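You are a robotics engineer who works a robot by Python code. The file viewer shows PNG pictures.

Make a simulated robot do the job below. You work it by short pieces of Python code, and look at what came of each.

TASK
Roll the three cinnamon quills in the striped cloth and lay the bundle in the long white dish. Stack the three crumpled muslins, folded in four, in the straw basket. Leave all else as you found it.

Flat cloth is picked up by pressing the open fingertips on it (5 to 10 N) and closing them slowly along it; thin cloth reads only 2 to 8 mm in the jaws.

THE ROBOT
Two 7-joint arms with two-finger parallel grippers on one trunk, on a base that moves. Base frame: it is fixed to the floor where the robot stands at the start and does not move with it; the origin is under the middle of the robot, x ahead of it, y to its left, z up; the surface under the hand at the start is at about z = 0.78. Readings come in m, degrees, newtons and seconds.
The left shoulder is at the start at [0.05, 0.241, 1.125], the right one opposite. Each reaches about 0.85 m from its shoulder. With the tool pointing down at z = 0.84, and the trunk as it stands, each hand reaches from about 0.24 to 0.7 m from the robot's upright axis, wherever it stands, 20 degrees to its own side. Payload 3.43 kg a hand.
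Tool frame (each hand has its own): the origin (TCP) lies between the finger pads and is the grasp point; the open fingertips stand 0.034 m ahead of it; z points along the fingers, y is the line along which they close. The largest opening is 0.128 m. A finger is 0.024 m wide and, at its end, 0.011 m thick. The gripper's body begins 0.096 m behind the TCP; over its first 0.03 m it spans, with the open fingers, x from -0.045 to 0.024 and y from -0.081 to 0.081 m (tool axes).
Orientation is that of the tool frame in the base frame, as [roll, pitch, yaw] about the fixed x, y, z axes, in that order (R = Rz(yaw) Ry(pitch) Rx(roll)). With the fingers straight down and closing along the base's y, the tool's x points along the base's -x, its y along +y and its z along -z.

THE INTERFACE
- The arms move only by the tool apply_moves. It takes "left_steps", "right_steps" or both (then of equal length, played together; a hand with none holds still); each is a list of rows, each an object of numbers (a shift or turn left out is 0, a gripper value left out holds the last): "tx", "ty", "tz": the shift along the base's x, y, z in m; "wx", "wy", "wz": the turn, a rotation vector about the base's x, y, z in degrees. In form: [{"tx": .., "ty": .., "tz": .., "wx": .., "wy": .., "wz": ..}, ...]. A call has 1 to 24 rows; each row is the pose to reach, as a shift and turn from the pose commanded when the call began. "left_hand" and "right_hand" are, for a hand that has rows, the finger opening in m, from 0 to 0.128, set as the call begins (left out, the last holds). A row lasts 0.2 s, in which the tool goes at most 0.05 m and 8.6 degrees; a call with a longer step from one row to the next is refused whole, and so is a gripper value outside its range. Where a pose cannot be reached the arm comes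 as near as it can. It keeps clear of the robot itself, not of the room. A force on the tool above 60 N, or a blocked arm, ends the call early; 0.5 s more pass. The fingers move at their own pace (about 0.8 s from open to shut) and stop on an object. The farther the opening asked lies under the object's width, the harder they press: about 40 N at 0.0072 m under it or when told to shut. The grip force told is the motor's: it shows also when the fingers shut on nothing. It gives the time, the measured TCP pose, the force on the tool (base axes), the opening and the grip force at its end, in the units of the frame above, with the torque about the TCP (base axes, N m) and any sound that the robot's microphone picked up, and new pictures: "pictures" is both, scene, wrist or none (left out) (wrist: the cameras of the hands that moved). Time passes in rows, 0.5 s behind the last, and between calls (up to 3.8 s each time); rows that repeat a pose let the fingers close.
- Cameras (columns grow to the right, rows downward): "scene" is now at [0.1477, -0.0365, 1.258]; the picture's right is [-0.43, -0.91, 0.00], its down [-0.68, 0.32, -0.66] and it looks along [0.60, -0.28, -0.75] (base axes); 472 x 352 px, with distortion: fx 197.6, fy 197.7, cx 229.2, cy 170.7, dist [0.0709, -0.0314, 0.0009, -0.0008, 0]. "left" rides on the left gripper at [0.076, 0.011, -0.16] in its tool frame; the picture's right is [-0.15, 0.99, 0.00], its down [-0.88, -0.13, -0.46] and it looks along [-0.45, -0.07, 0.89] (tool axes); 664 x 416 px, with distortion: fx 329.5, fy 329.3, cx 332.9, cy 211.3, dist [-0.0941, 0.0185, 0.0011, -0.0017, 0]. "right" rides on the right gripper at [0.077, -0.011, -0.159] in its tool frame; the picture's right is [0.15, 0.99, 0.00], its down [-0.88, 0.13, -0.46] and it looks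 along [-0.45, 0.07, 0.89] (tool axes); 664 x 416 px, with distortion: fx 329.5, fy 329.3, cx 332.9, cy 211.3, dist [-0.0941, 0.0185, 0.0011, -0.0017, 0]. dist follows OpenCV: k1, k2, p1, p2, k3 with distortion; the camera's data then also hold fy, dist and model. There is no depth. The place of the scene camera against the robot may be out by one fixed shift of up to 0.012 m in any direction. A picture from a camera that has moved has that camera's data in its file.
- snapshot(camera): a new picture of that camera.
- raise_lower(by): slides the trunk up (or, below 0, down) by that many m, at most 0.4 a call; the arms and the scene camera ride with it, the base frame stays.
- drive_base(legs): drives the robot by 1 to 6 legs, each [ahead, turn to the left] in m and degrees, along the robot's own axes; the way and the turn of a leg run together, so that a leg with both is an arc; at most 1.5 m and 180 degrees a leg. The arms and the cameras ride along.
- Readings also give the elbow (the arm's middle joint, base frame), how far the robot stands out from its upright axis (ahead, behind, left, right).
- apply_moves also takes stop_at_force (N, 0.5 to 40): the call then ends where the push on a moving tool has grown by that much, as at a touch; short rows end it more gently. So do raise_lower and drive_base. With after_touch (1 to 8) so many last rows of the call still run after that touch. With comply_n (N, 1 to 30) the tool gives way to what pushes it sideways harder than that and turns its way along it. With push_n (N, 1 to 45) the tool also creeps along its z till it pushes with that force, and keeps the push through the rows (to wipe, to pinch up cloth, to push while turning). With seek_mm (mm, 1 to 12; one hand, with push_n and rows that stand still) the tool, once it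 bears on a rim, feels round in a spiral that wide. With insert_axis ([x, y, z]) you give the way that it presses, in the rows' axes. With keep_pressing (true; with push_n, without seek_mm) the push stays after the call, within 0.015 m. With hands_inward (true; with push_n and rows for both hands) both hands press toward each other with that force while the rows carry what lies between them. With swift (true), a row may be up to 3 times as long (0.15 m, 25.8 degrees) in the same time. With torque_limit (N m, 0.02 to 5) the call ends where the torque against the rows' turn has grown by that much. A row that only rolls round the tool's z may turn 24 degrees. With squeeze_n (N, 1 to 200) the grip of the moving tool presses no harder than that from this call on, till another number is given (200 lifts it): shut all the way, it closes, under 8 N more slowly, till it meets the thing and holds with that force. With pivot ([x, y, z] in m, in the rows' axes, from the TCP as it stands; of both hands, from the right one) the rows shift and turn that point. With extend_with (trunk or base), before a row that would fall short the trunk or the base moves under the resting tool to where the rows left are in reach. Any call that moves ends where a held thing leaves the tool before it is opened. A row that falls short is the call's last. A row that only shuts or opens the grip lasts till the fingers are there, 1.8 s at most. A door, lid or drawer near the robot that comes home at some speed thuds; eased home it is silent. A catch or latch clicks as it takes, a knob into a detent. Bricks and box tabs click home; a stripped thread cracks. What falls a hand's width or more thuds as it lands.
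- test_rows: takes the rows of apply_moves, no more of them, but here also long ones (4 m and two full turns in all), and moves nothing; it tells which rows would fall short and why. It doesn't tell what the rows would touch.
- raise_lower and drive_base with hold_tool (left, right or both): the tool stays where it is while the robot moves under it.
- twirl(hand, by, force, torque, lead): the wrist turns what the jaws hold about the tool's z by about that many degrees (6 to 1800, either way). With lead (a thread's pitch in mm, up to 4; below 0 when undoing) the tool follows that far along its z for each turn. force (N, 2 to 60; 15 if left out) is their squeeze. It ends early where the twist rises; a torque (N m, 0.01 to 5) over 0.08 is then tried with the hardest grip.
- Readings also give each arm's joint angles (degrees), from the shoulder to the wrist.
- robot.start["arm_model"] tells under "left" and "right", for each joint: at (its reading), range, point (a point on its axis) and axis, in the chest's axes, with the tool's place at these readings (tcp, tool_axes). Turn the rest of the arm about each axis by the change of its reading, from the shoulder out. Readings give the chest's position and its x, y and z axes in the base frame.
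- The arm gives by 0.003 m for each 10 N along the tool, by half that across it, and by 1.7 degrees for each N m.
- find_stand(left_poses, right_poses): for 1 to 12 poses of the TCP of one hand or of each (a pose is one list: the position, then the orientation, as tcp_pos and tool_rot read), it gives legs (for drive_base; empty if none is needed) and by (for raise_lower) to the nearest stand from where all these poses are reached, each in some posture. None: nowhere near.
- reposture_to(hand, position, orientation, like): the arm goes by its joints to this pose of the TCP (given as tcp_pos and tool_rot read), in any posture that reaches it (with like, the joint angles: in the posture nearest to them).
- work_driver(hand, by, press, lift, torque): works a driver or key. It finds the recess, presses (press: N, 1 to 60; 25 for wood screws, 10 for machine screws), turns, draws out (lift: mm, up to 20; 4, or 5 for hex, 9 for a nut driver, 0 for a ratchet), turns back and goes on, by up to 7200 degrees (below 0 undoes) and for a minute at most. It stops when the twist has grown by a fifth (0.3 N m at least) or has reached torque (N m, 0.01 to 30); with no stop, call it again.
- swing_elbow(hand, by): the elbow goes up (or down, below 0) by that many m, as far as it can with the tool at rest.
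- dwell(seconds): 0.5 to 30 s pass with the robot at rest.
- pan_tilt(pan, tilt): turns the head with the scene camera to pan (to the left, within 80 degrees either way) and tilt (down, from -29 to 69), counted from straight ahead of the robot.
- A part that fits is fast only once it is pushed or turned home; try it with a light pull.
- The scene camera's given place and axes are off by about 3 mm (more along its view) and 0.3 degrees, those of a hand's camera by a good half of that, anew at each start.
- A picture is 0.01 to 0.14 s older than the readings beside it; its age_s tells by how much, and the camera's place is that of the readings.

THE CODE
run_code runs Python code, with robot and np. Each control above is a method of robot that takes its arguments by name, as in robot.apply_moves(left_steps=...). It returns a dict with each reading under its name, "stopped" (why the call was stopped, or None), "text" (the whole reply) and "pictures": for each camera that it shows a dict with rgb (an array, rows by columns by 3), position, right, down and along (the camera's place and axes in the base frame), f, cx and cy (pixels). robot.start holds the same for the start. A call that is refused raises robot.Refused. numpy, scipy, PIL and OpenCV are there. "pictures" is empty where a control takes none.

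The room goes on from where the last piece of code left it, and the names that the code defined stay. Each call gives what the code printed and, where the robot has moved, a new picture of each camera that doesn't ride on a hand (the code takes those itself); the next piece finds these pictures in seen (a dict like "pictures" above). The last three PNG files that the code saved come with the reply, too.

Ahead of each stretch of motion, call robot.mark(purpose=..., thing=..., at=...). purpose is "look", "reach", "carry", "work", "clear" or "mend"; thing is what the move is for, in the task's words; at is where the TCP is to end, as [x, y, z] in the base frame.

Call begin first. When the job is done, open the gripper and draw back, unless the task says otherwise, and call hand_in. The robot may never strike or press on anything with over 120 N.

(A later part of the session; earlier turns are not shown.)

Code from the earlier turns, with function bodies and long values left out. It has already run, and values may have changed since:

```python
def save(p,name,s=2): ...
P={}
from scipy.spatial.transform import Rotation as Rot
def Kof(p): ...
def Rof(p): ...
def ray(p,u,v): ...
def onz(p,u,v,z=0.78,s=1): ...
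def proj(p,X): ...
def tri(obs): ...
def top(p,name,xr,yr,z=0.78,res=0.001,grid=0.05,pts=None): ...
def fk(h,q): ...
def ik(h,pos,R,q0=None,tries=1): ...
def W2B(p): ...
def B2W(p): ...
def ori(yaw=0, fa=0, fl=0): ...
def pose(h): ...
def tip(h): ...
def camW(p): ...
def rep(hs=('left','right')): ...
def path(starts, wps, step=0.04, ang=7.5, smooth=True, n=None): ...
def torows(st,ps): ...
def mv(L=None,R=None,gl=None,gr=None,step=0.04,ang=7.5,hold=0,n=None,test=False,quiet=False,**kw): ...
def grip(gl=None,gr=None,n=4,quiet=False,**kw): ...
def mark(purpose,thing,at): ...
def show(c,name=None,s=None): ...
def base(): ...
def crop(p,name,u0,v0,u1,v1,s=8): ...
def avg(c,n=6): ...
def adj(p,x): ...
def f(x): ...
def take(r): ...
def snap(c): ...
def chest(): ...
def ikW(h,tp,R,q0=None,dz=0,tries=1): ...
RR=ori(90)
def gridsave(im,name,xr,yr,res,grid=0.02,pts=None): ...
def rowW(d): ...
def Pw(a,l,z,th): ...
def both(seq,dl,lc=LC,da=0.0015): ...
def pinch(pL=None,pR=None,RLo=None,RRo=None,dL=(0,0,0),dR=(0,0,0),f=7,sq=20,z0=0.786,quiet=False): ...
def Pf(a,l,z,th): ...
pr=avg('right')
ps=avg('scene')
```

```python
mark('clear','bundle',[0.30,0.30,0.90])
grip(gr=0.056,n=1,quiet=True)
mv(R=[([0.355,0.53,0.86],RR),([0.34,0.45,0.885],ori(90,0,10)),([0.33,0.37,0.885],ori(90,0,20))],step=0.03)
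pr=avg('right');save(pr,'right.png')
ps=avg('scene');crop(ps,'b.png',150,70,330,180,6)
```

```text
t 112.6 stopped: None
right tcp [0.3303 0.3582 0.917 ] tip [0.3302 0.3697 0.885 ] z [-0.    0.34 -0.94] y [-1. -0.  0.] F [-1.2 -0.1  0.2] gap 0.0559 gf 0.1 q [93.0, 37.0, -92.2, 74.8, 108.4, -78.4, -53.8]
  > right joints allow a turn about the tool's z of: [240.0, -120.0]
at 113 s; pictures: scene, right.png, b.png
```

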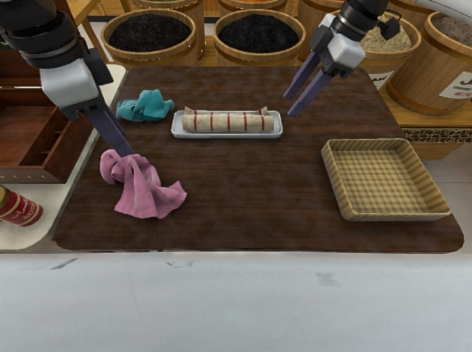

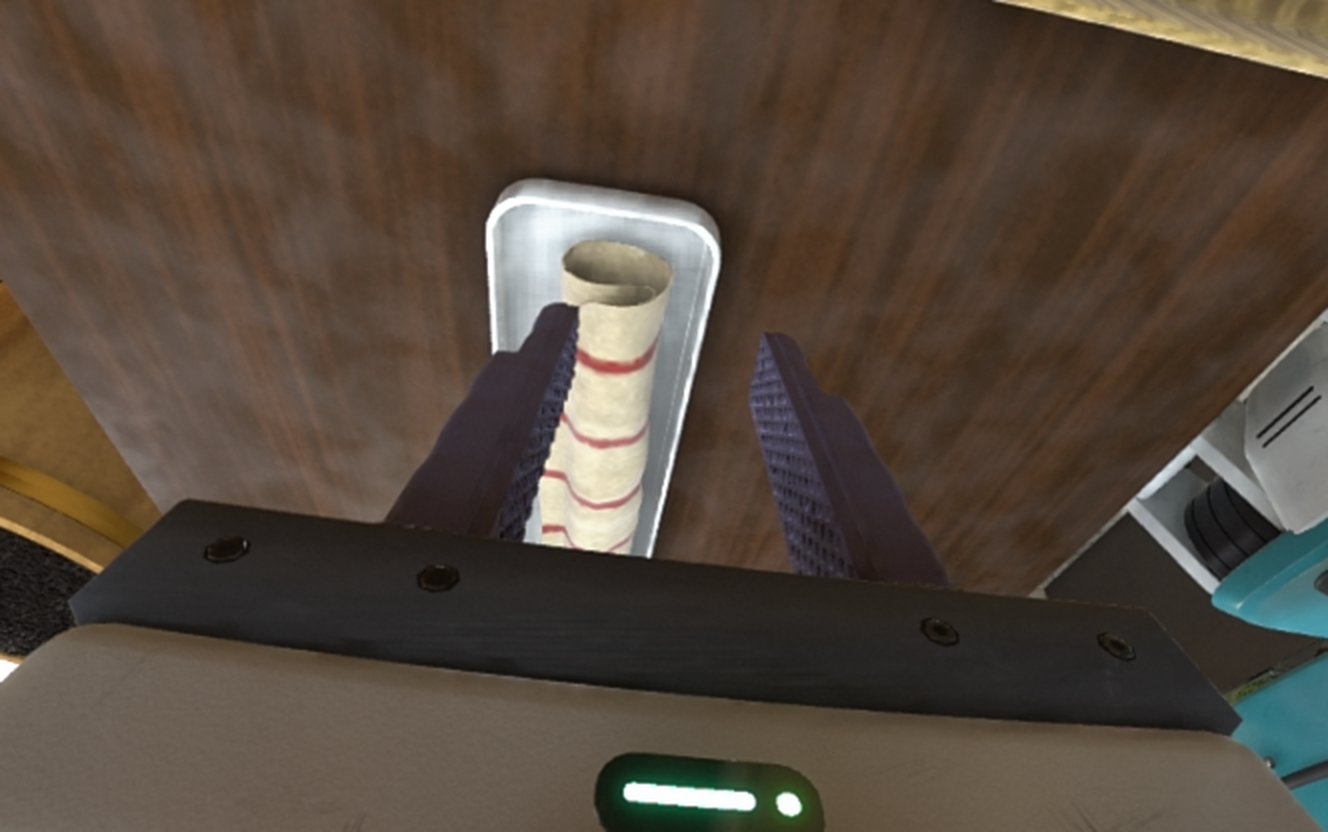

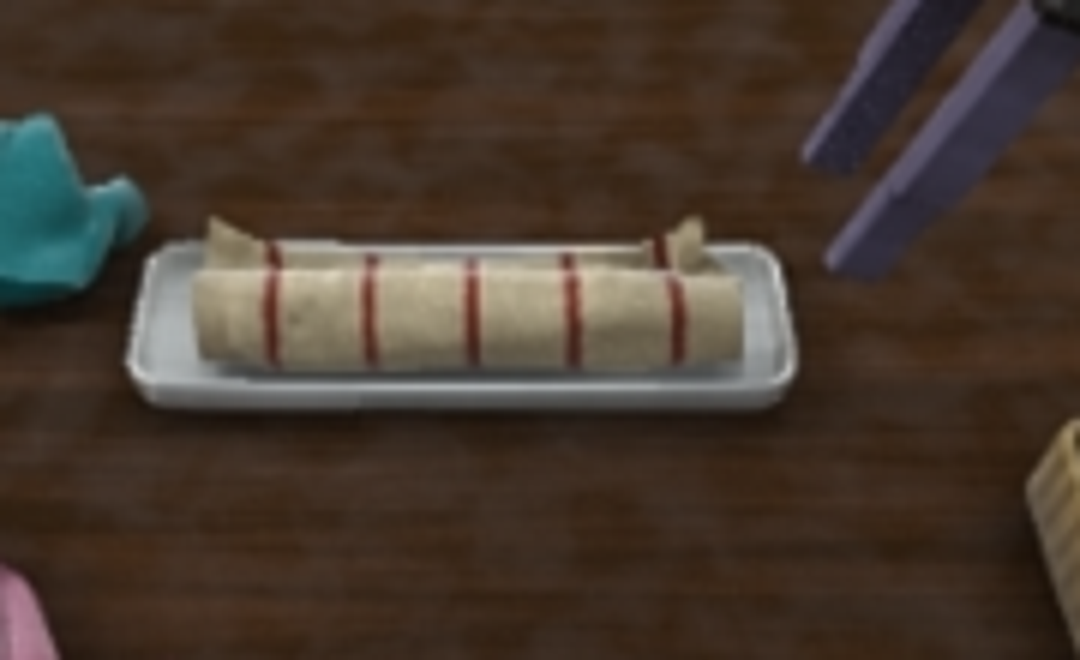

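```python
crop(pr,'a.png',235,80,375,290,6)
pl=avg('left');crop(pl,'b.png',190,10,440,225,5)
crop(ps,'c.png',90,80,200,230,8)
```

```text
at 113 s; pictures: a.png, b.png, c.png
```

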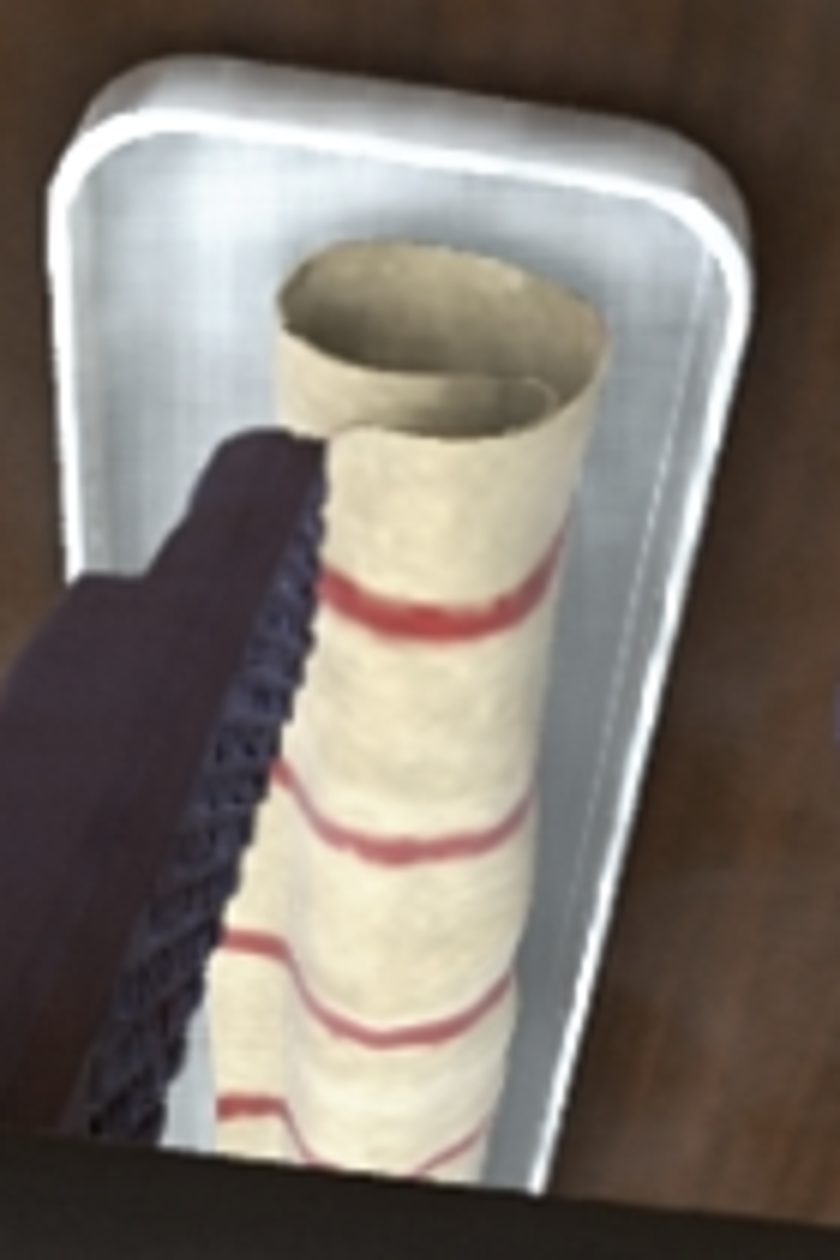

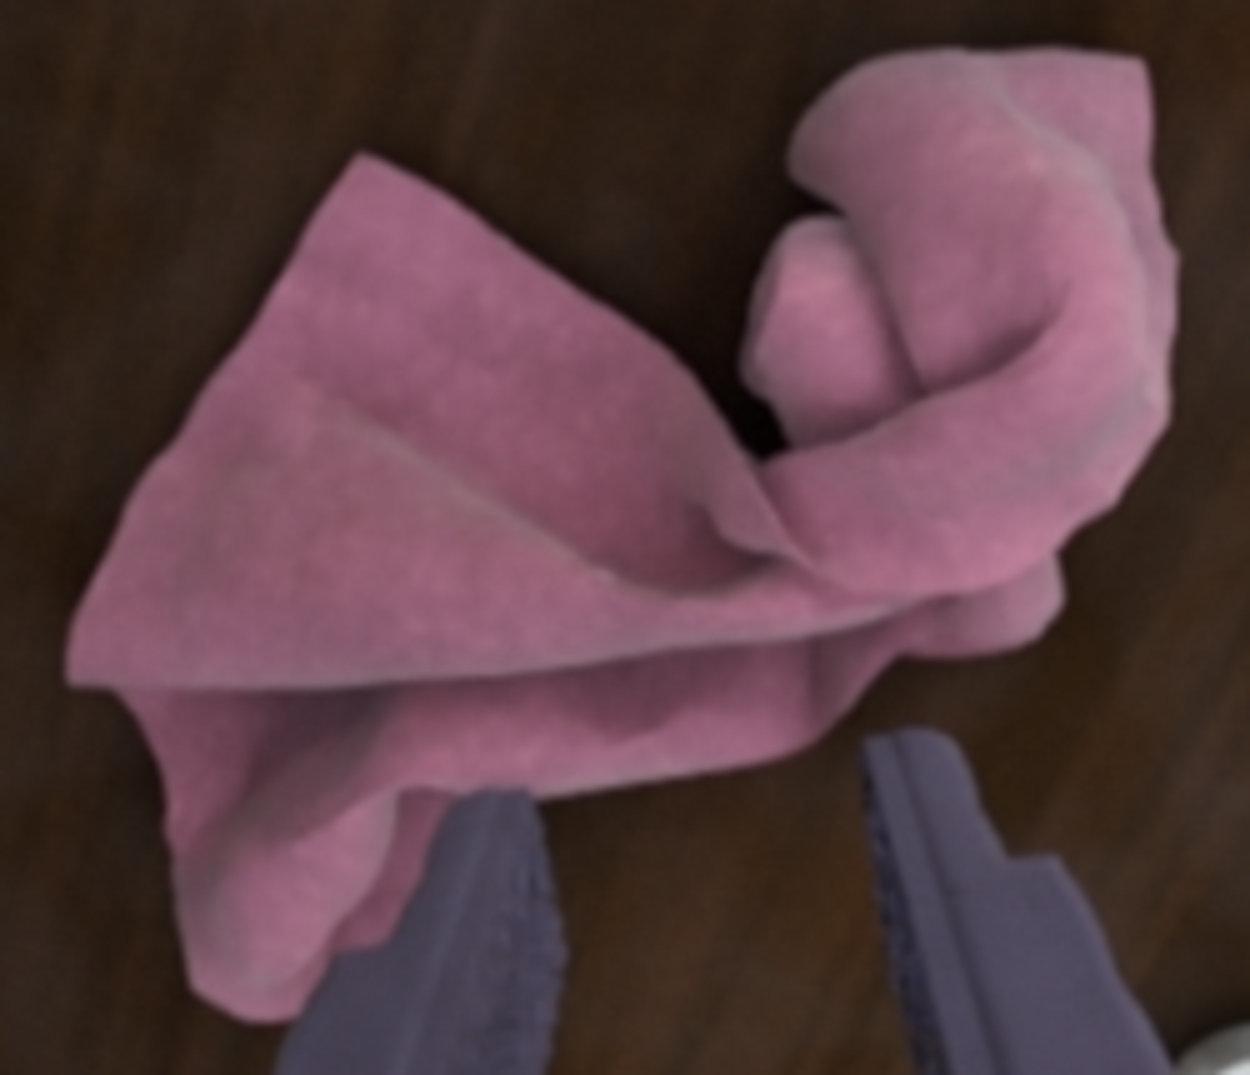

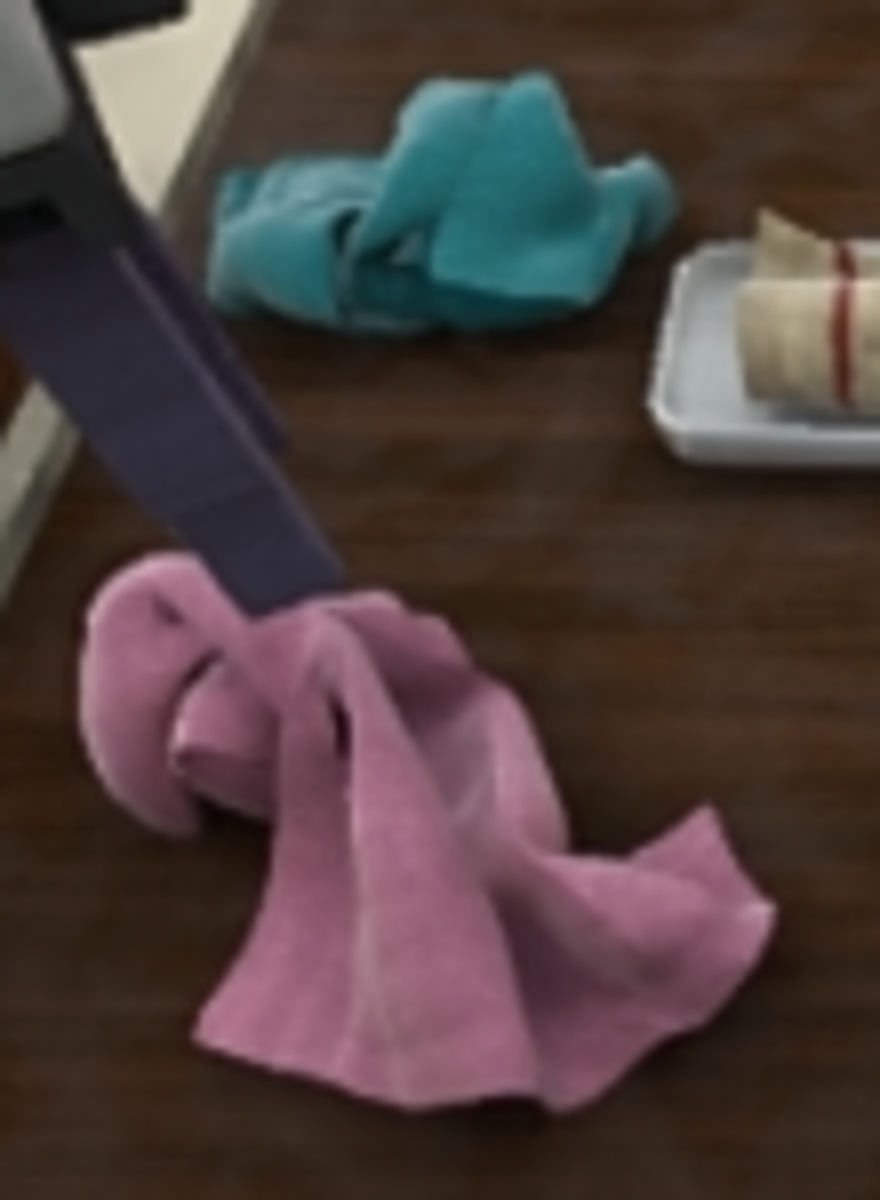

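```python
s0=camW(P['scene']);sa=P['aisle']
print('purple top',tri([(s0,568,86,3),(sa,652,54,3)]))
print('lid top?',onz(sa,755,70,0.86,3),'cans',onz(sa,650,228,0.78,3),onz(sa,577,165,0.78,3))
print('table corners',onz(sa,440,68,0.78,3),onz(sa,625,258,0.78,3),onz(sa,700,20,0.78,3))
print('shelf foot',onz(sa,110,425,0,3),onz(sa,500,315,0,3),'counter end',onz(sa,150,470,0,3),'legs',onz(sa,535,355,0,3),onz(sa,660,533,0,3),onz(sa,682,562,0,3))
crop(sa,'a.png',130,0,300,100,7)
top(sa,'b.png',(-0.2,0.9),(0.8,2.2),z=0.78,res=0.0013,grid=0.1)
def ikS(h,tp,R,b,dz=0,q0=None,tries=3):
    A=Rot.from_euler('z',b[2],degrees=True).as_matrix();c=np.array([b[0],b[1],1.1246+dz])
    q,e=ik(h,A.T@(np.array(tp)-0.034*R[:,2]-c),A.T@R,q0 if q0 is not None else ([85,20,-88,90,85,-90,60] if h=='left' else [100,30,-112,95,95,-72,55]),tries)
    return q.round(0),round(e,1)
for b in [(-0.25,0.36,0),(-0.25,0.32,0),(-0.25,0.40,-10)]:
    print(b)
    for h,tp,R in [('left',[0.10,0.215,0.79],ori(-90)),('left',[0.23,0.215,0.79],ori(-90)),('right',[0.10,0.10,0.79],ori(90)),('left',[0.02,0.58,0.79],ori(0)),('right',[0.02,0.31,0.79],ori(0)),('right',[0.29,0.31,0.79],ori(0)),('right',[0.16,0.66,0.79],ori(0)),('left',[0.43,0.80,0.80],ori(0,30))]:
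        print(h,tp,ikS(h,tp,R,b))
```

```text
purple top (array([0.35959597, 1.46180219, 0.85298415]), [np.float64(0.0015428374356649623), np.float64(0.0015428374356650715)])
lid top? [0.46700076 1.25444528 0.86      ] cans [0.08547418 0.98632662 0.78      ] [0.08096988 1.24727427 0.78      ]
table corners [0.02299236 1.84690527 0.78      ] [0.01035999 0.92823267 0.78      ] [0.72496467 1.86241605 0.78      ]
shelf foot [-1.10974215  2.13486386  0.        ] [0.0464687  2.09797454 0.        ] counter end [-1.02399275  1.87791521  0.        ] legs [0.06496623 1.82495857 0.        ] [0.05797303 0.96748572 0.        ] [0.06083337 0.86030708 0.        ]
(-0.25, 0.36, 0)
left [0.1, 0.215, 0.79] (array([ 82., -12., -94.,  80.,  83., -86.,   3.]), np.float64(0.0))
left [0.23, 0.215, 0.79] (array([ 81., -20., -90.,  44.,  82., -86., -26.]), np.float64(0.6))
right [0.1, 0.1, 0.79] (array([ 105.,   62., -121.,  127.,   85.,  -72.,  -26.]), np.float64(0.0))
left [0.02, 0.58, 0.79] (array([  41.,   58.,  -55.,  141.,   70., -104.,   73.]), np.float64(7.4))
right [0.02, 0.31, 0.79] (array([  97.,   19., -110.,  129.,   84.,  -72.,  110.]), np.float64(0.0))
right [0.29, 0.31, 0.79] (array([  93.,   10., -108.,   67.,  100.,  -75.,   55.]), np.float64(0.0))
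right [0.16, 0.66, 0.79] (array([  78.,  -20.,  -90.,   62., -103.,   71.,  -97.]), np.float64(80.7))
left [0.43, 0.8, 0.8] (array([ 77.,  52., -86.,  63.,  79., -52.,  13.]), np.float64(0.0))
(-0.25, 0.32, 0)
left [0.1, 0.215, 0.79] (array([ 83.,  -5., -95.,  89.,  83., -86.,   5.]), np.float64(0.0))
left [0.23, 0.215, 0.79] (array([ 83., -11., -92.,  57.,  84., -86., -22.]), np.float64(0.0))
right [0.1, 0.1, 0.79] (array([ 104.,   54., -120.,  127.,   85.,  -70.,  -18.]), np.float64(0.0))
left [0.02, 0.58, 0.79] (array([  17.,   56.,  -26.,  141.,   66., -112.,   59.]), np.float64(7.5))
right [0.02, 0.31, 0.79] (array([  93.,   12., -106.,  123.,   84.,  -76.,  111.]), np.float64(0.0))
right [0.29, 0.31, 0.79] (array([  91.,    4., -105.,   61.,   98.,  -77.,   56.]), np.float64(0.0))
right [0.16, 0.66, 0.79] (array([  77.,  -20.,  -90.,   63., -105.,   66.,  -96.]), np.float64(107.3))
left [0.43, 0.8, 0.8] (array([ 76.,  53., -83.,  56.,  83., -52.,   4.]), np.float64(0.0))
(-0.25, 0.4, -10)
left [0.1, 0.215, 0.79] (array([ 82.,  -8., -93.,  80.,  82., -87.,   9.]), np.float64(0.0))
left [0.23, 0.215, 0.79] (array([ 83., -12., -91.,  49.,  84., -85., -18.]), np.float64(0.0))
right [0.1, 0.1, 0.79] (array([ 103.,   53., -118.,  117.,   89.,  -71.,  -37.]), np.float64(0.0))
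left [0.02, 0.58, 0.79] (array([  30.,   53.,  -44.,  141.,   70., -112.,   81.]), np.float64(29.8))
right [0.02, 0.31, 0.79] (array([  96.,   18., -109.,  126.,   85.,  -73.,   98.]), np.float64(0.0))
right [0.29, 0.31, 0.79] (array([  90.,    0., -104.,   55.,   98.,  -78.,   44.]), np.float64(0.0))
right [0.16, 0.66, 0.79] (array([ 75., -20., -90.,  69.,  74., -70.,  80.]), np.float64(94.3))
left [0.43, 0.8, 0.8] (array([ 77.,  69., -89.,  80.,  74., -51.,  27.]), np.float64(0.0))
at 113 s; pictures: a.png, b.png
```

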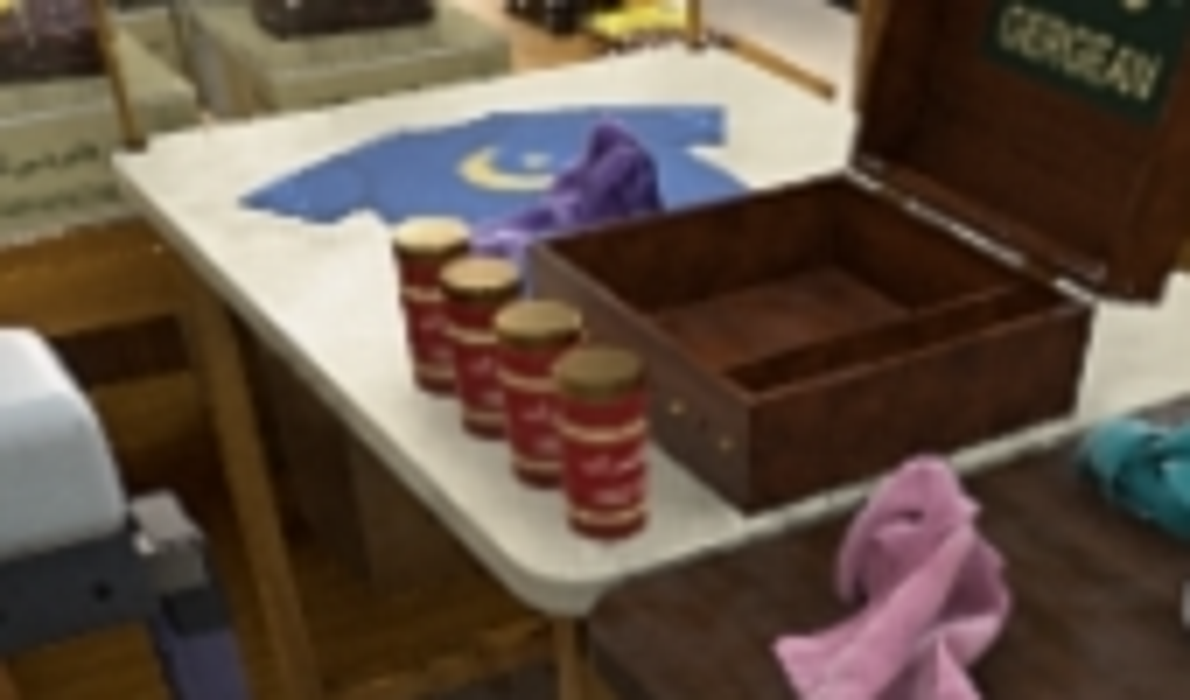

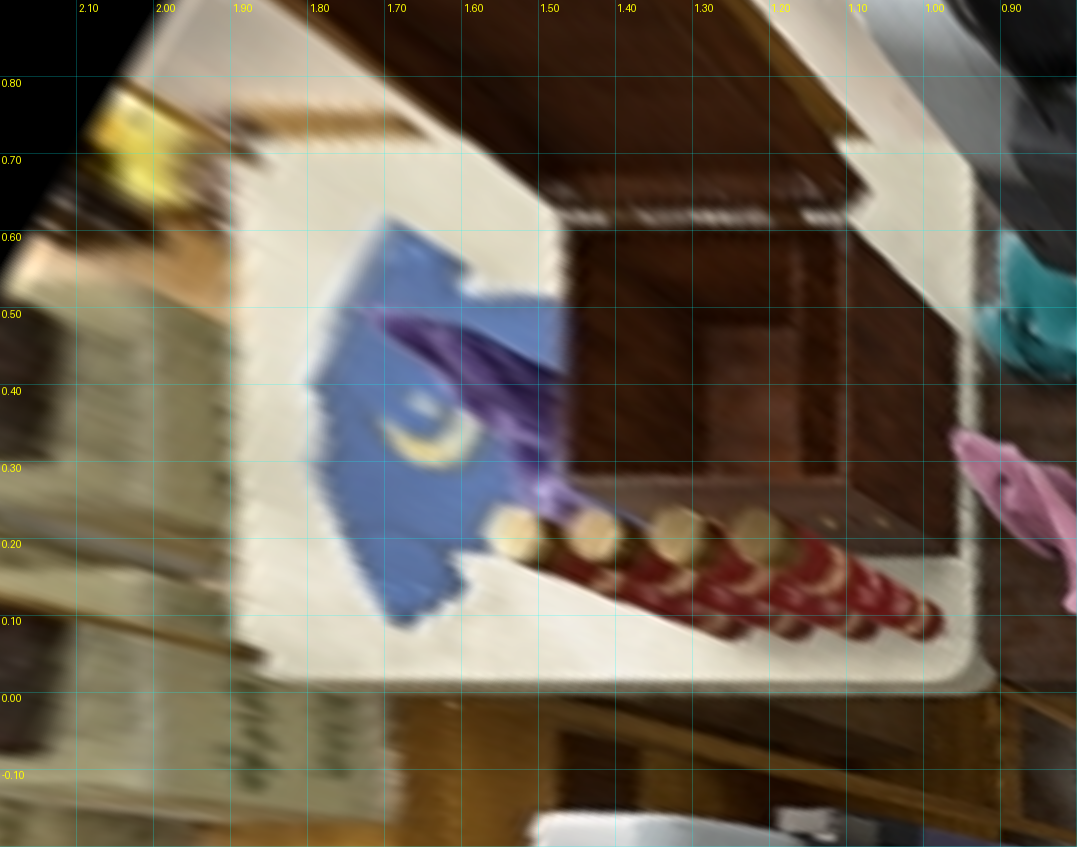

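```python
top(pl,'a.png',(0.03,0.30),(0.60,0.92),z=0.783,res=0.0004,grid=0.02)
top(ps,'b.png',(0.03,0.30),(0.60,0.92),z=0.783,res=0.0004,grid=0.02)
print('C1',tri([(pl,190+362/5-.5,10+150/5-.5,1),(ps,90+193/8-.5,80+1040/8-.5,1)]))
print('C2',onz(ps,90+708/8-.5,80+803/8-.5,0.785,1))
```

```text
C1 (array([0.08158092, 0.79430929, 0.79286062]), [np.float64(0.0006755048901492395), np.float64(0.0006755048901491093)])
C2 [0.16468421 0.65894309 0.785     ]
at 113 s; pictures: a.png, b.png
```

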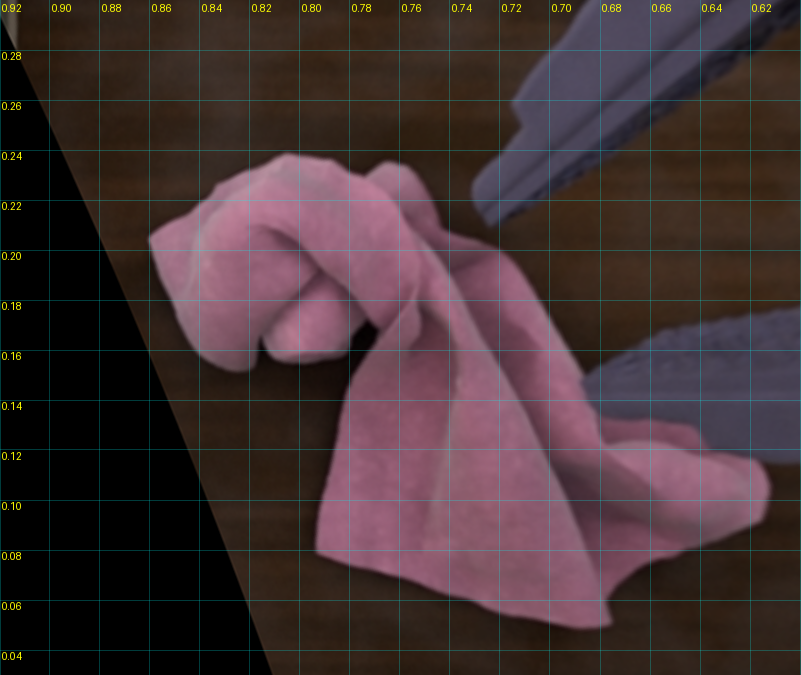

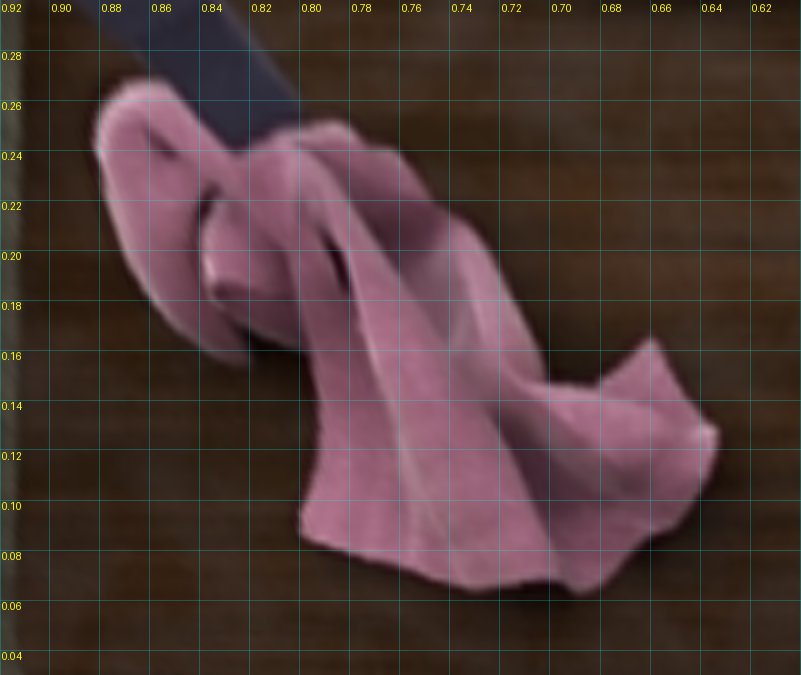

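```python
mark('reach','pink muslin',[0.150,0.657,0.785])
R=[([0.27,0.45,0.90],ori(125,0,8)),([0.19,0.58,0.89],ori(175)),([0.150,0.655,0.845],ori(213))]
L=[([0.14,0.78,0.92],ori(-75)),([0.10,0.83,0.91],ori(-92)),([0.07,0.85,0.90],ori(-105))]
mv(L=L,R=R,test=True)
```

```text
18 rows every row is in reach
at 113 s; pictures: scene
```

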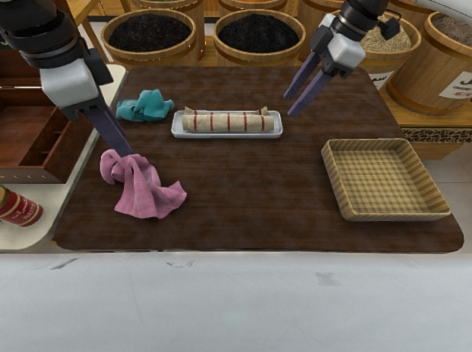

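```python
mv(L=L,R=R,gr=0.026,gl=0.026)
pr=avg('right');save(pr,'right.png');pl=avg('left');save(pl,'left.png')
top(pr,'a.png',(0.08,0.22),(0.58,0.74),z=0.783,res=0.0002,grid=0.01)
```

```text
t 116.6 stopped: None
left tcp [0.07   0.8499 0.9335] tip [0.0701 0.85   0.8995] z [ 0.  0. -1.] y [ 0.97 -0.26  0.  ] F [ 0.4  0.5 -1.3] gap 0.0256 gf 0.1 q [87.2, 84.8, -76.8, 135.5, 97.2, -97.4, -54.2]
right tcp [0.1505 0.6556 0.8783] tip [0.1505 0.6554 0.8443] z [-0. -0. -1.] y [ 0.55 -0.84  0.  ] F [ 1.  -1.1 -0.3] gap 0.025 gf 0.1 q [92.8, -11.0, -95.0, 77.5, 93.9, -85.5, -124.6]
  > left joints allow a turn about the tool's z of: [110.0, -220.0]
  > right joints allow a turn about the tool's z of: [300.0, -40.0]
at 117 s; pictures: scene, right.png, left.png, a.png
```

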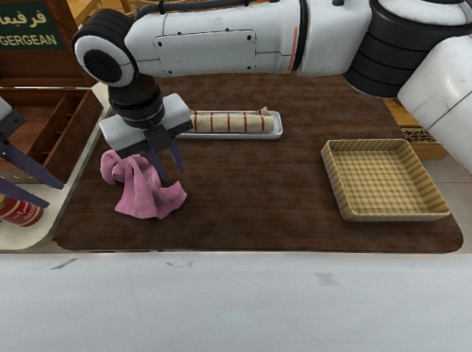

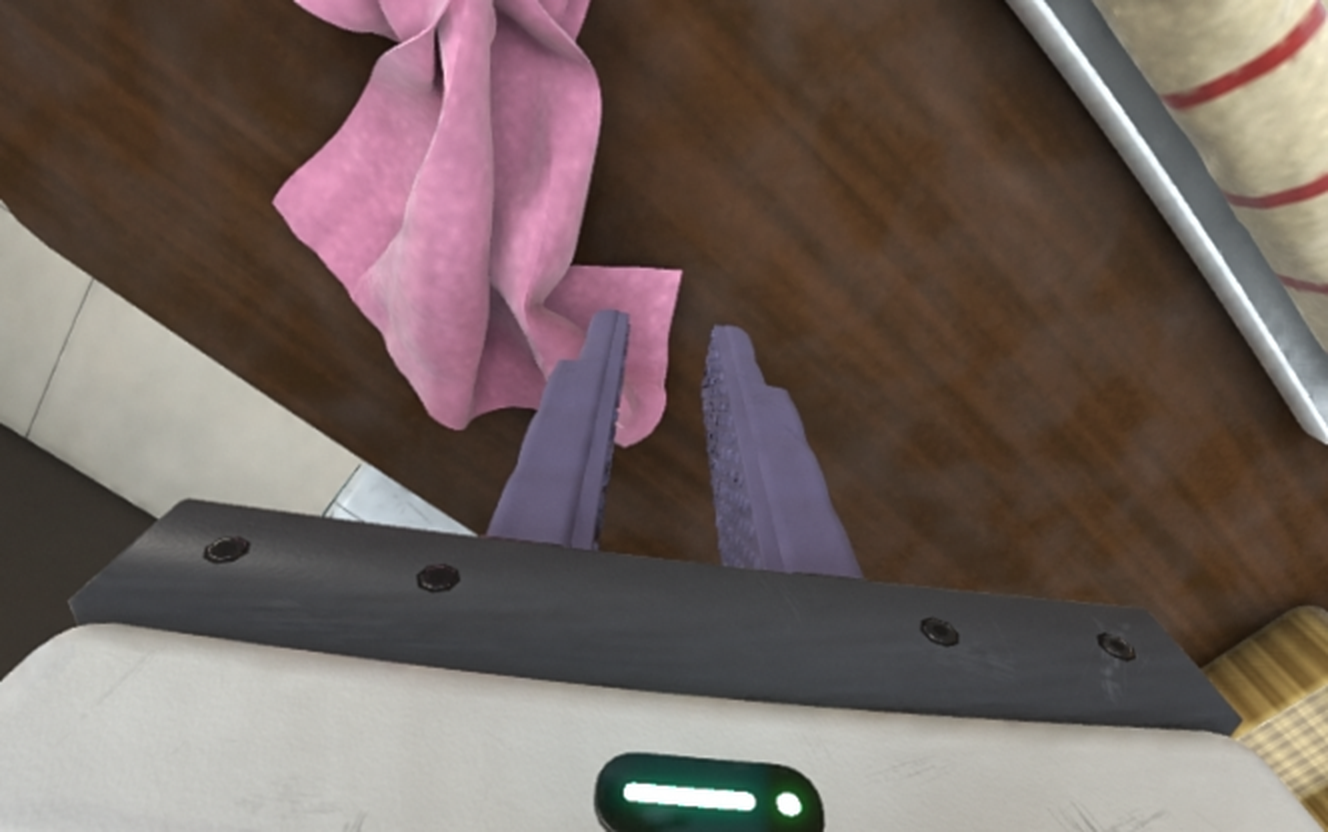

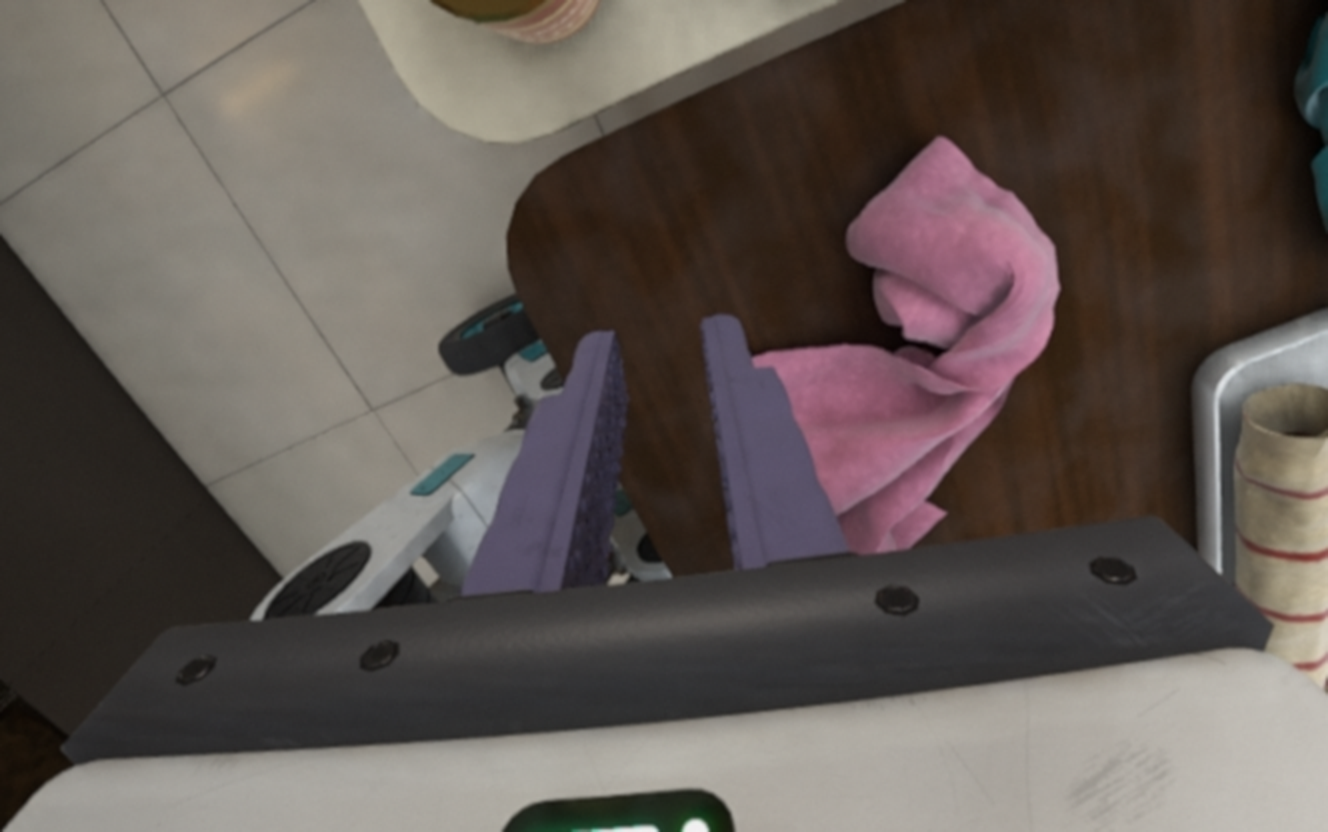

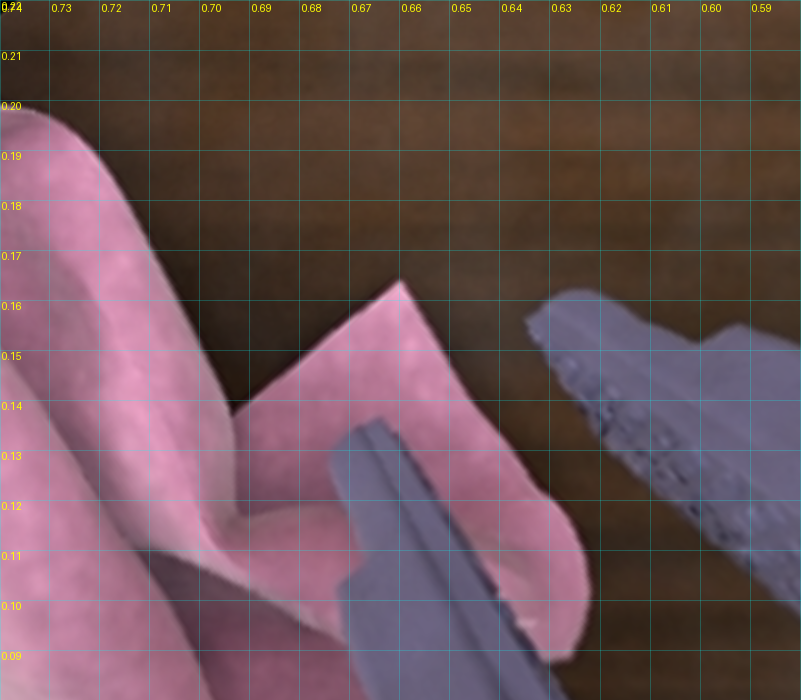

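```python
pinch(pR=[0.148,0.6585],RRo=ori(213))
pr=avg('right');save(pr,'right.png');crop(pr,'a.png',270,120,400,250,7)
```

```text
right pressed at [0.148  0.6583 0.7812] 5.6
t 121.5 stopped: None
right tcp [0.1481 0.6584 0.8158] tip [0.1483 0.6586 0.7818] z [ 0.    0.01 -1.  ] y [ 0.54 -0.84 -0.  ] F [ 1.4 -0.1  6.4] gap 0.0013 gf 20.6 q [86.8, -11.8, -100.6, 76.4, 89.1, -79.3, -123.9]
  > right joints allow a turn about the tool's z of: [300.0, -40.0]
at 122 s; pictures: scene, right.png, a.png
```

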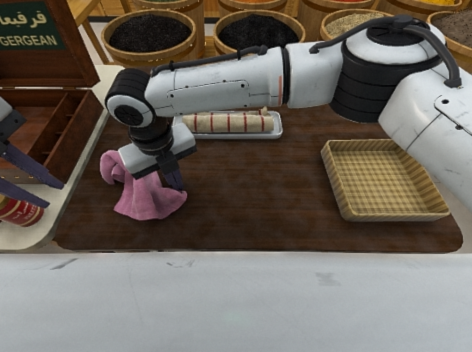

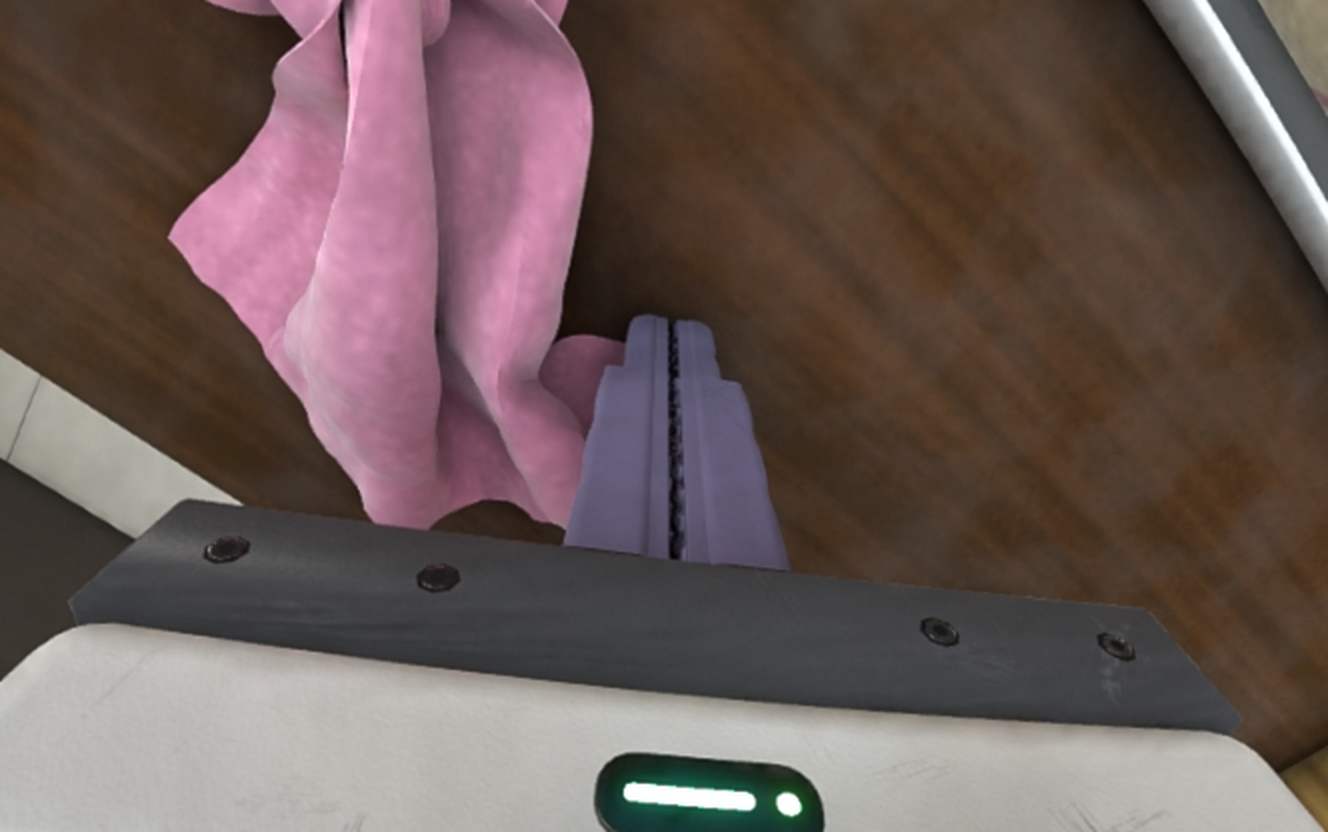

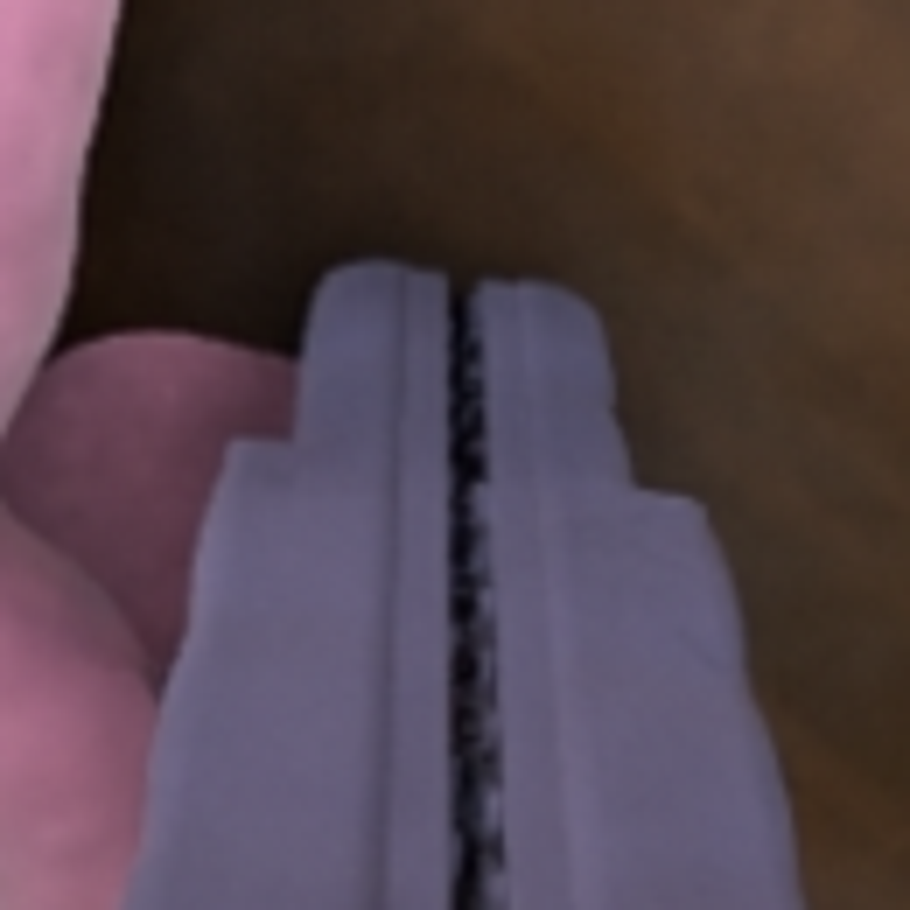

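```python
mark('reach','pink muslin',[0.083,0.778,0.785])
R=[([0.146,0.645,0.81],ori(200)),([0.125,0.595,0.825],ori(160))]
L=[([0.072,0.84,0.89],ori(-105)),([0.083,0.780,0.84],ori(-105))]
mv(L=L,R=R,step=0.025)
pr=avg('right');save(pr,'right.png');pl=avg('left');save(pl,'left.png')
top(pl,'a.png',(0.02,0.16),(0.70,0.86),z=0.783,res=0.0002,grid=0.01)
```

```text
t 123.8 stopped: None
left tcp [0.0833 0.7801 0.8745] tip [0.0834 0.7801 0.8405] z [ 0.  0. -1.] y [ 0.97 -0.26  0.  ] F [0.7 1.7 1.3] gap 0.0256 gf 0.0 q [82.9, 70.0, -85.5, 136.5, 86.6, -90.3, -38.9]
right tcp [0.1242 0.5946 0.856 ] tip [0.1241 0.5945 0.822 ] z [-0. -0. -1.] y [-0.35 -0.94  0.  ] F [-0.8  0.7 -0.6] gap 0.0013 gf 20.8 q [92.0, 0.5, -97.7, 95.8, 91.5, -82.3, -64.5]
  > left joints allow a turn about the tool's z of: [130.0, -210.0]
  > right joints allow a turn about the tool's z of: [240.0, -100.0]
at 124 s; pictures: scene, right.png, left.png, a.png
```

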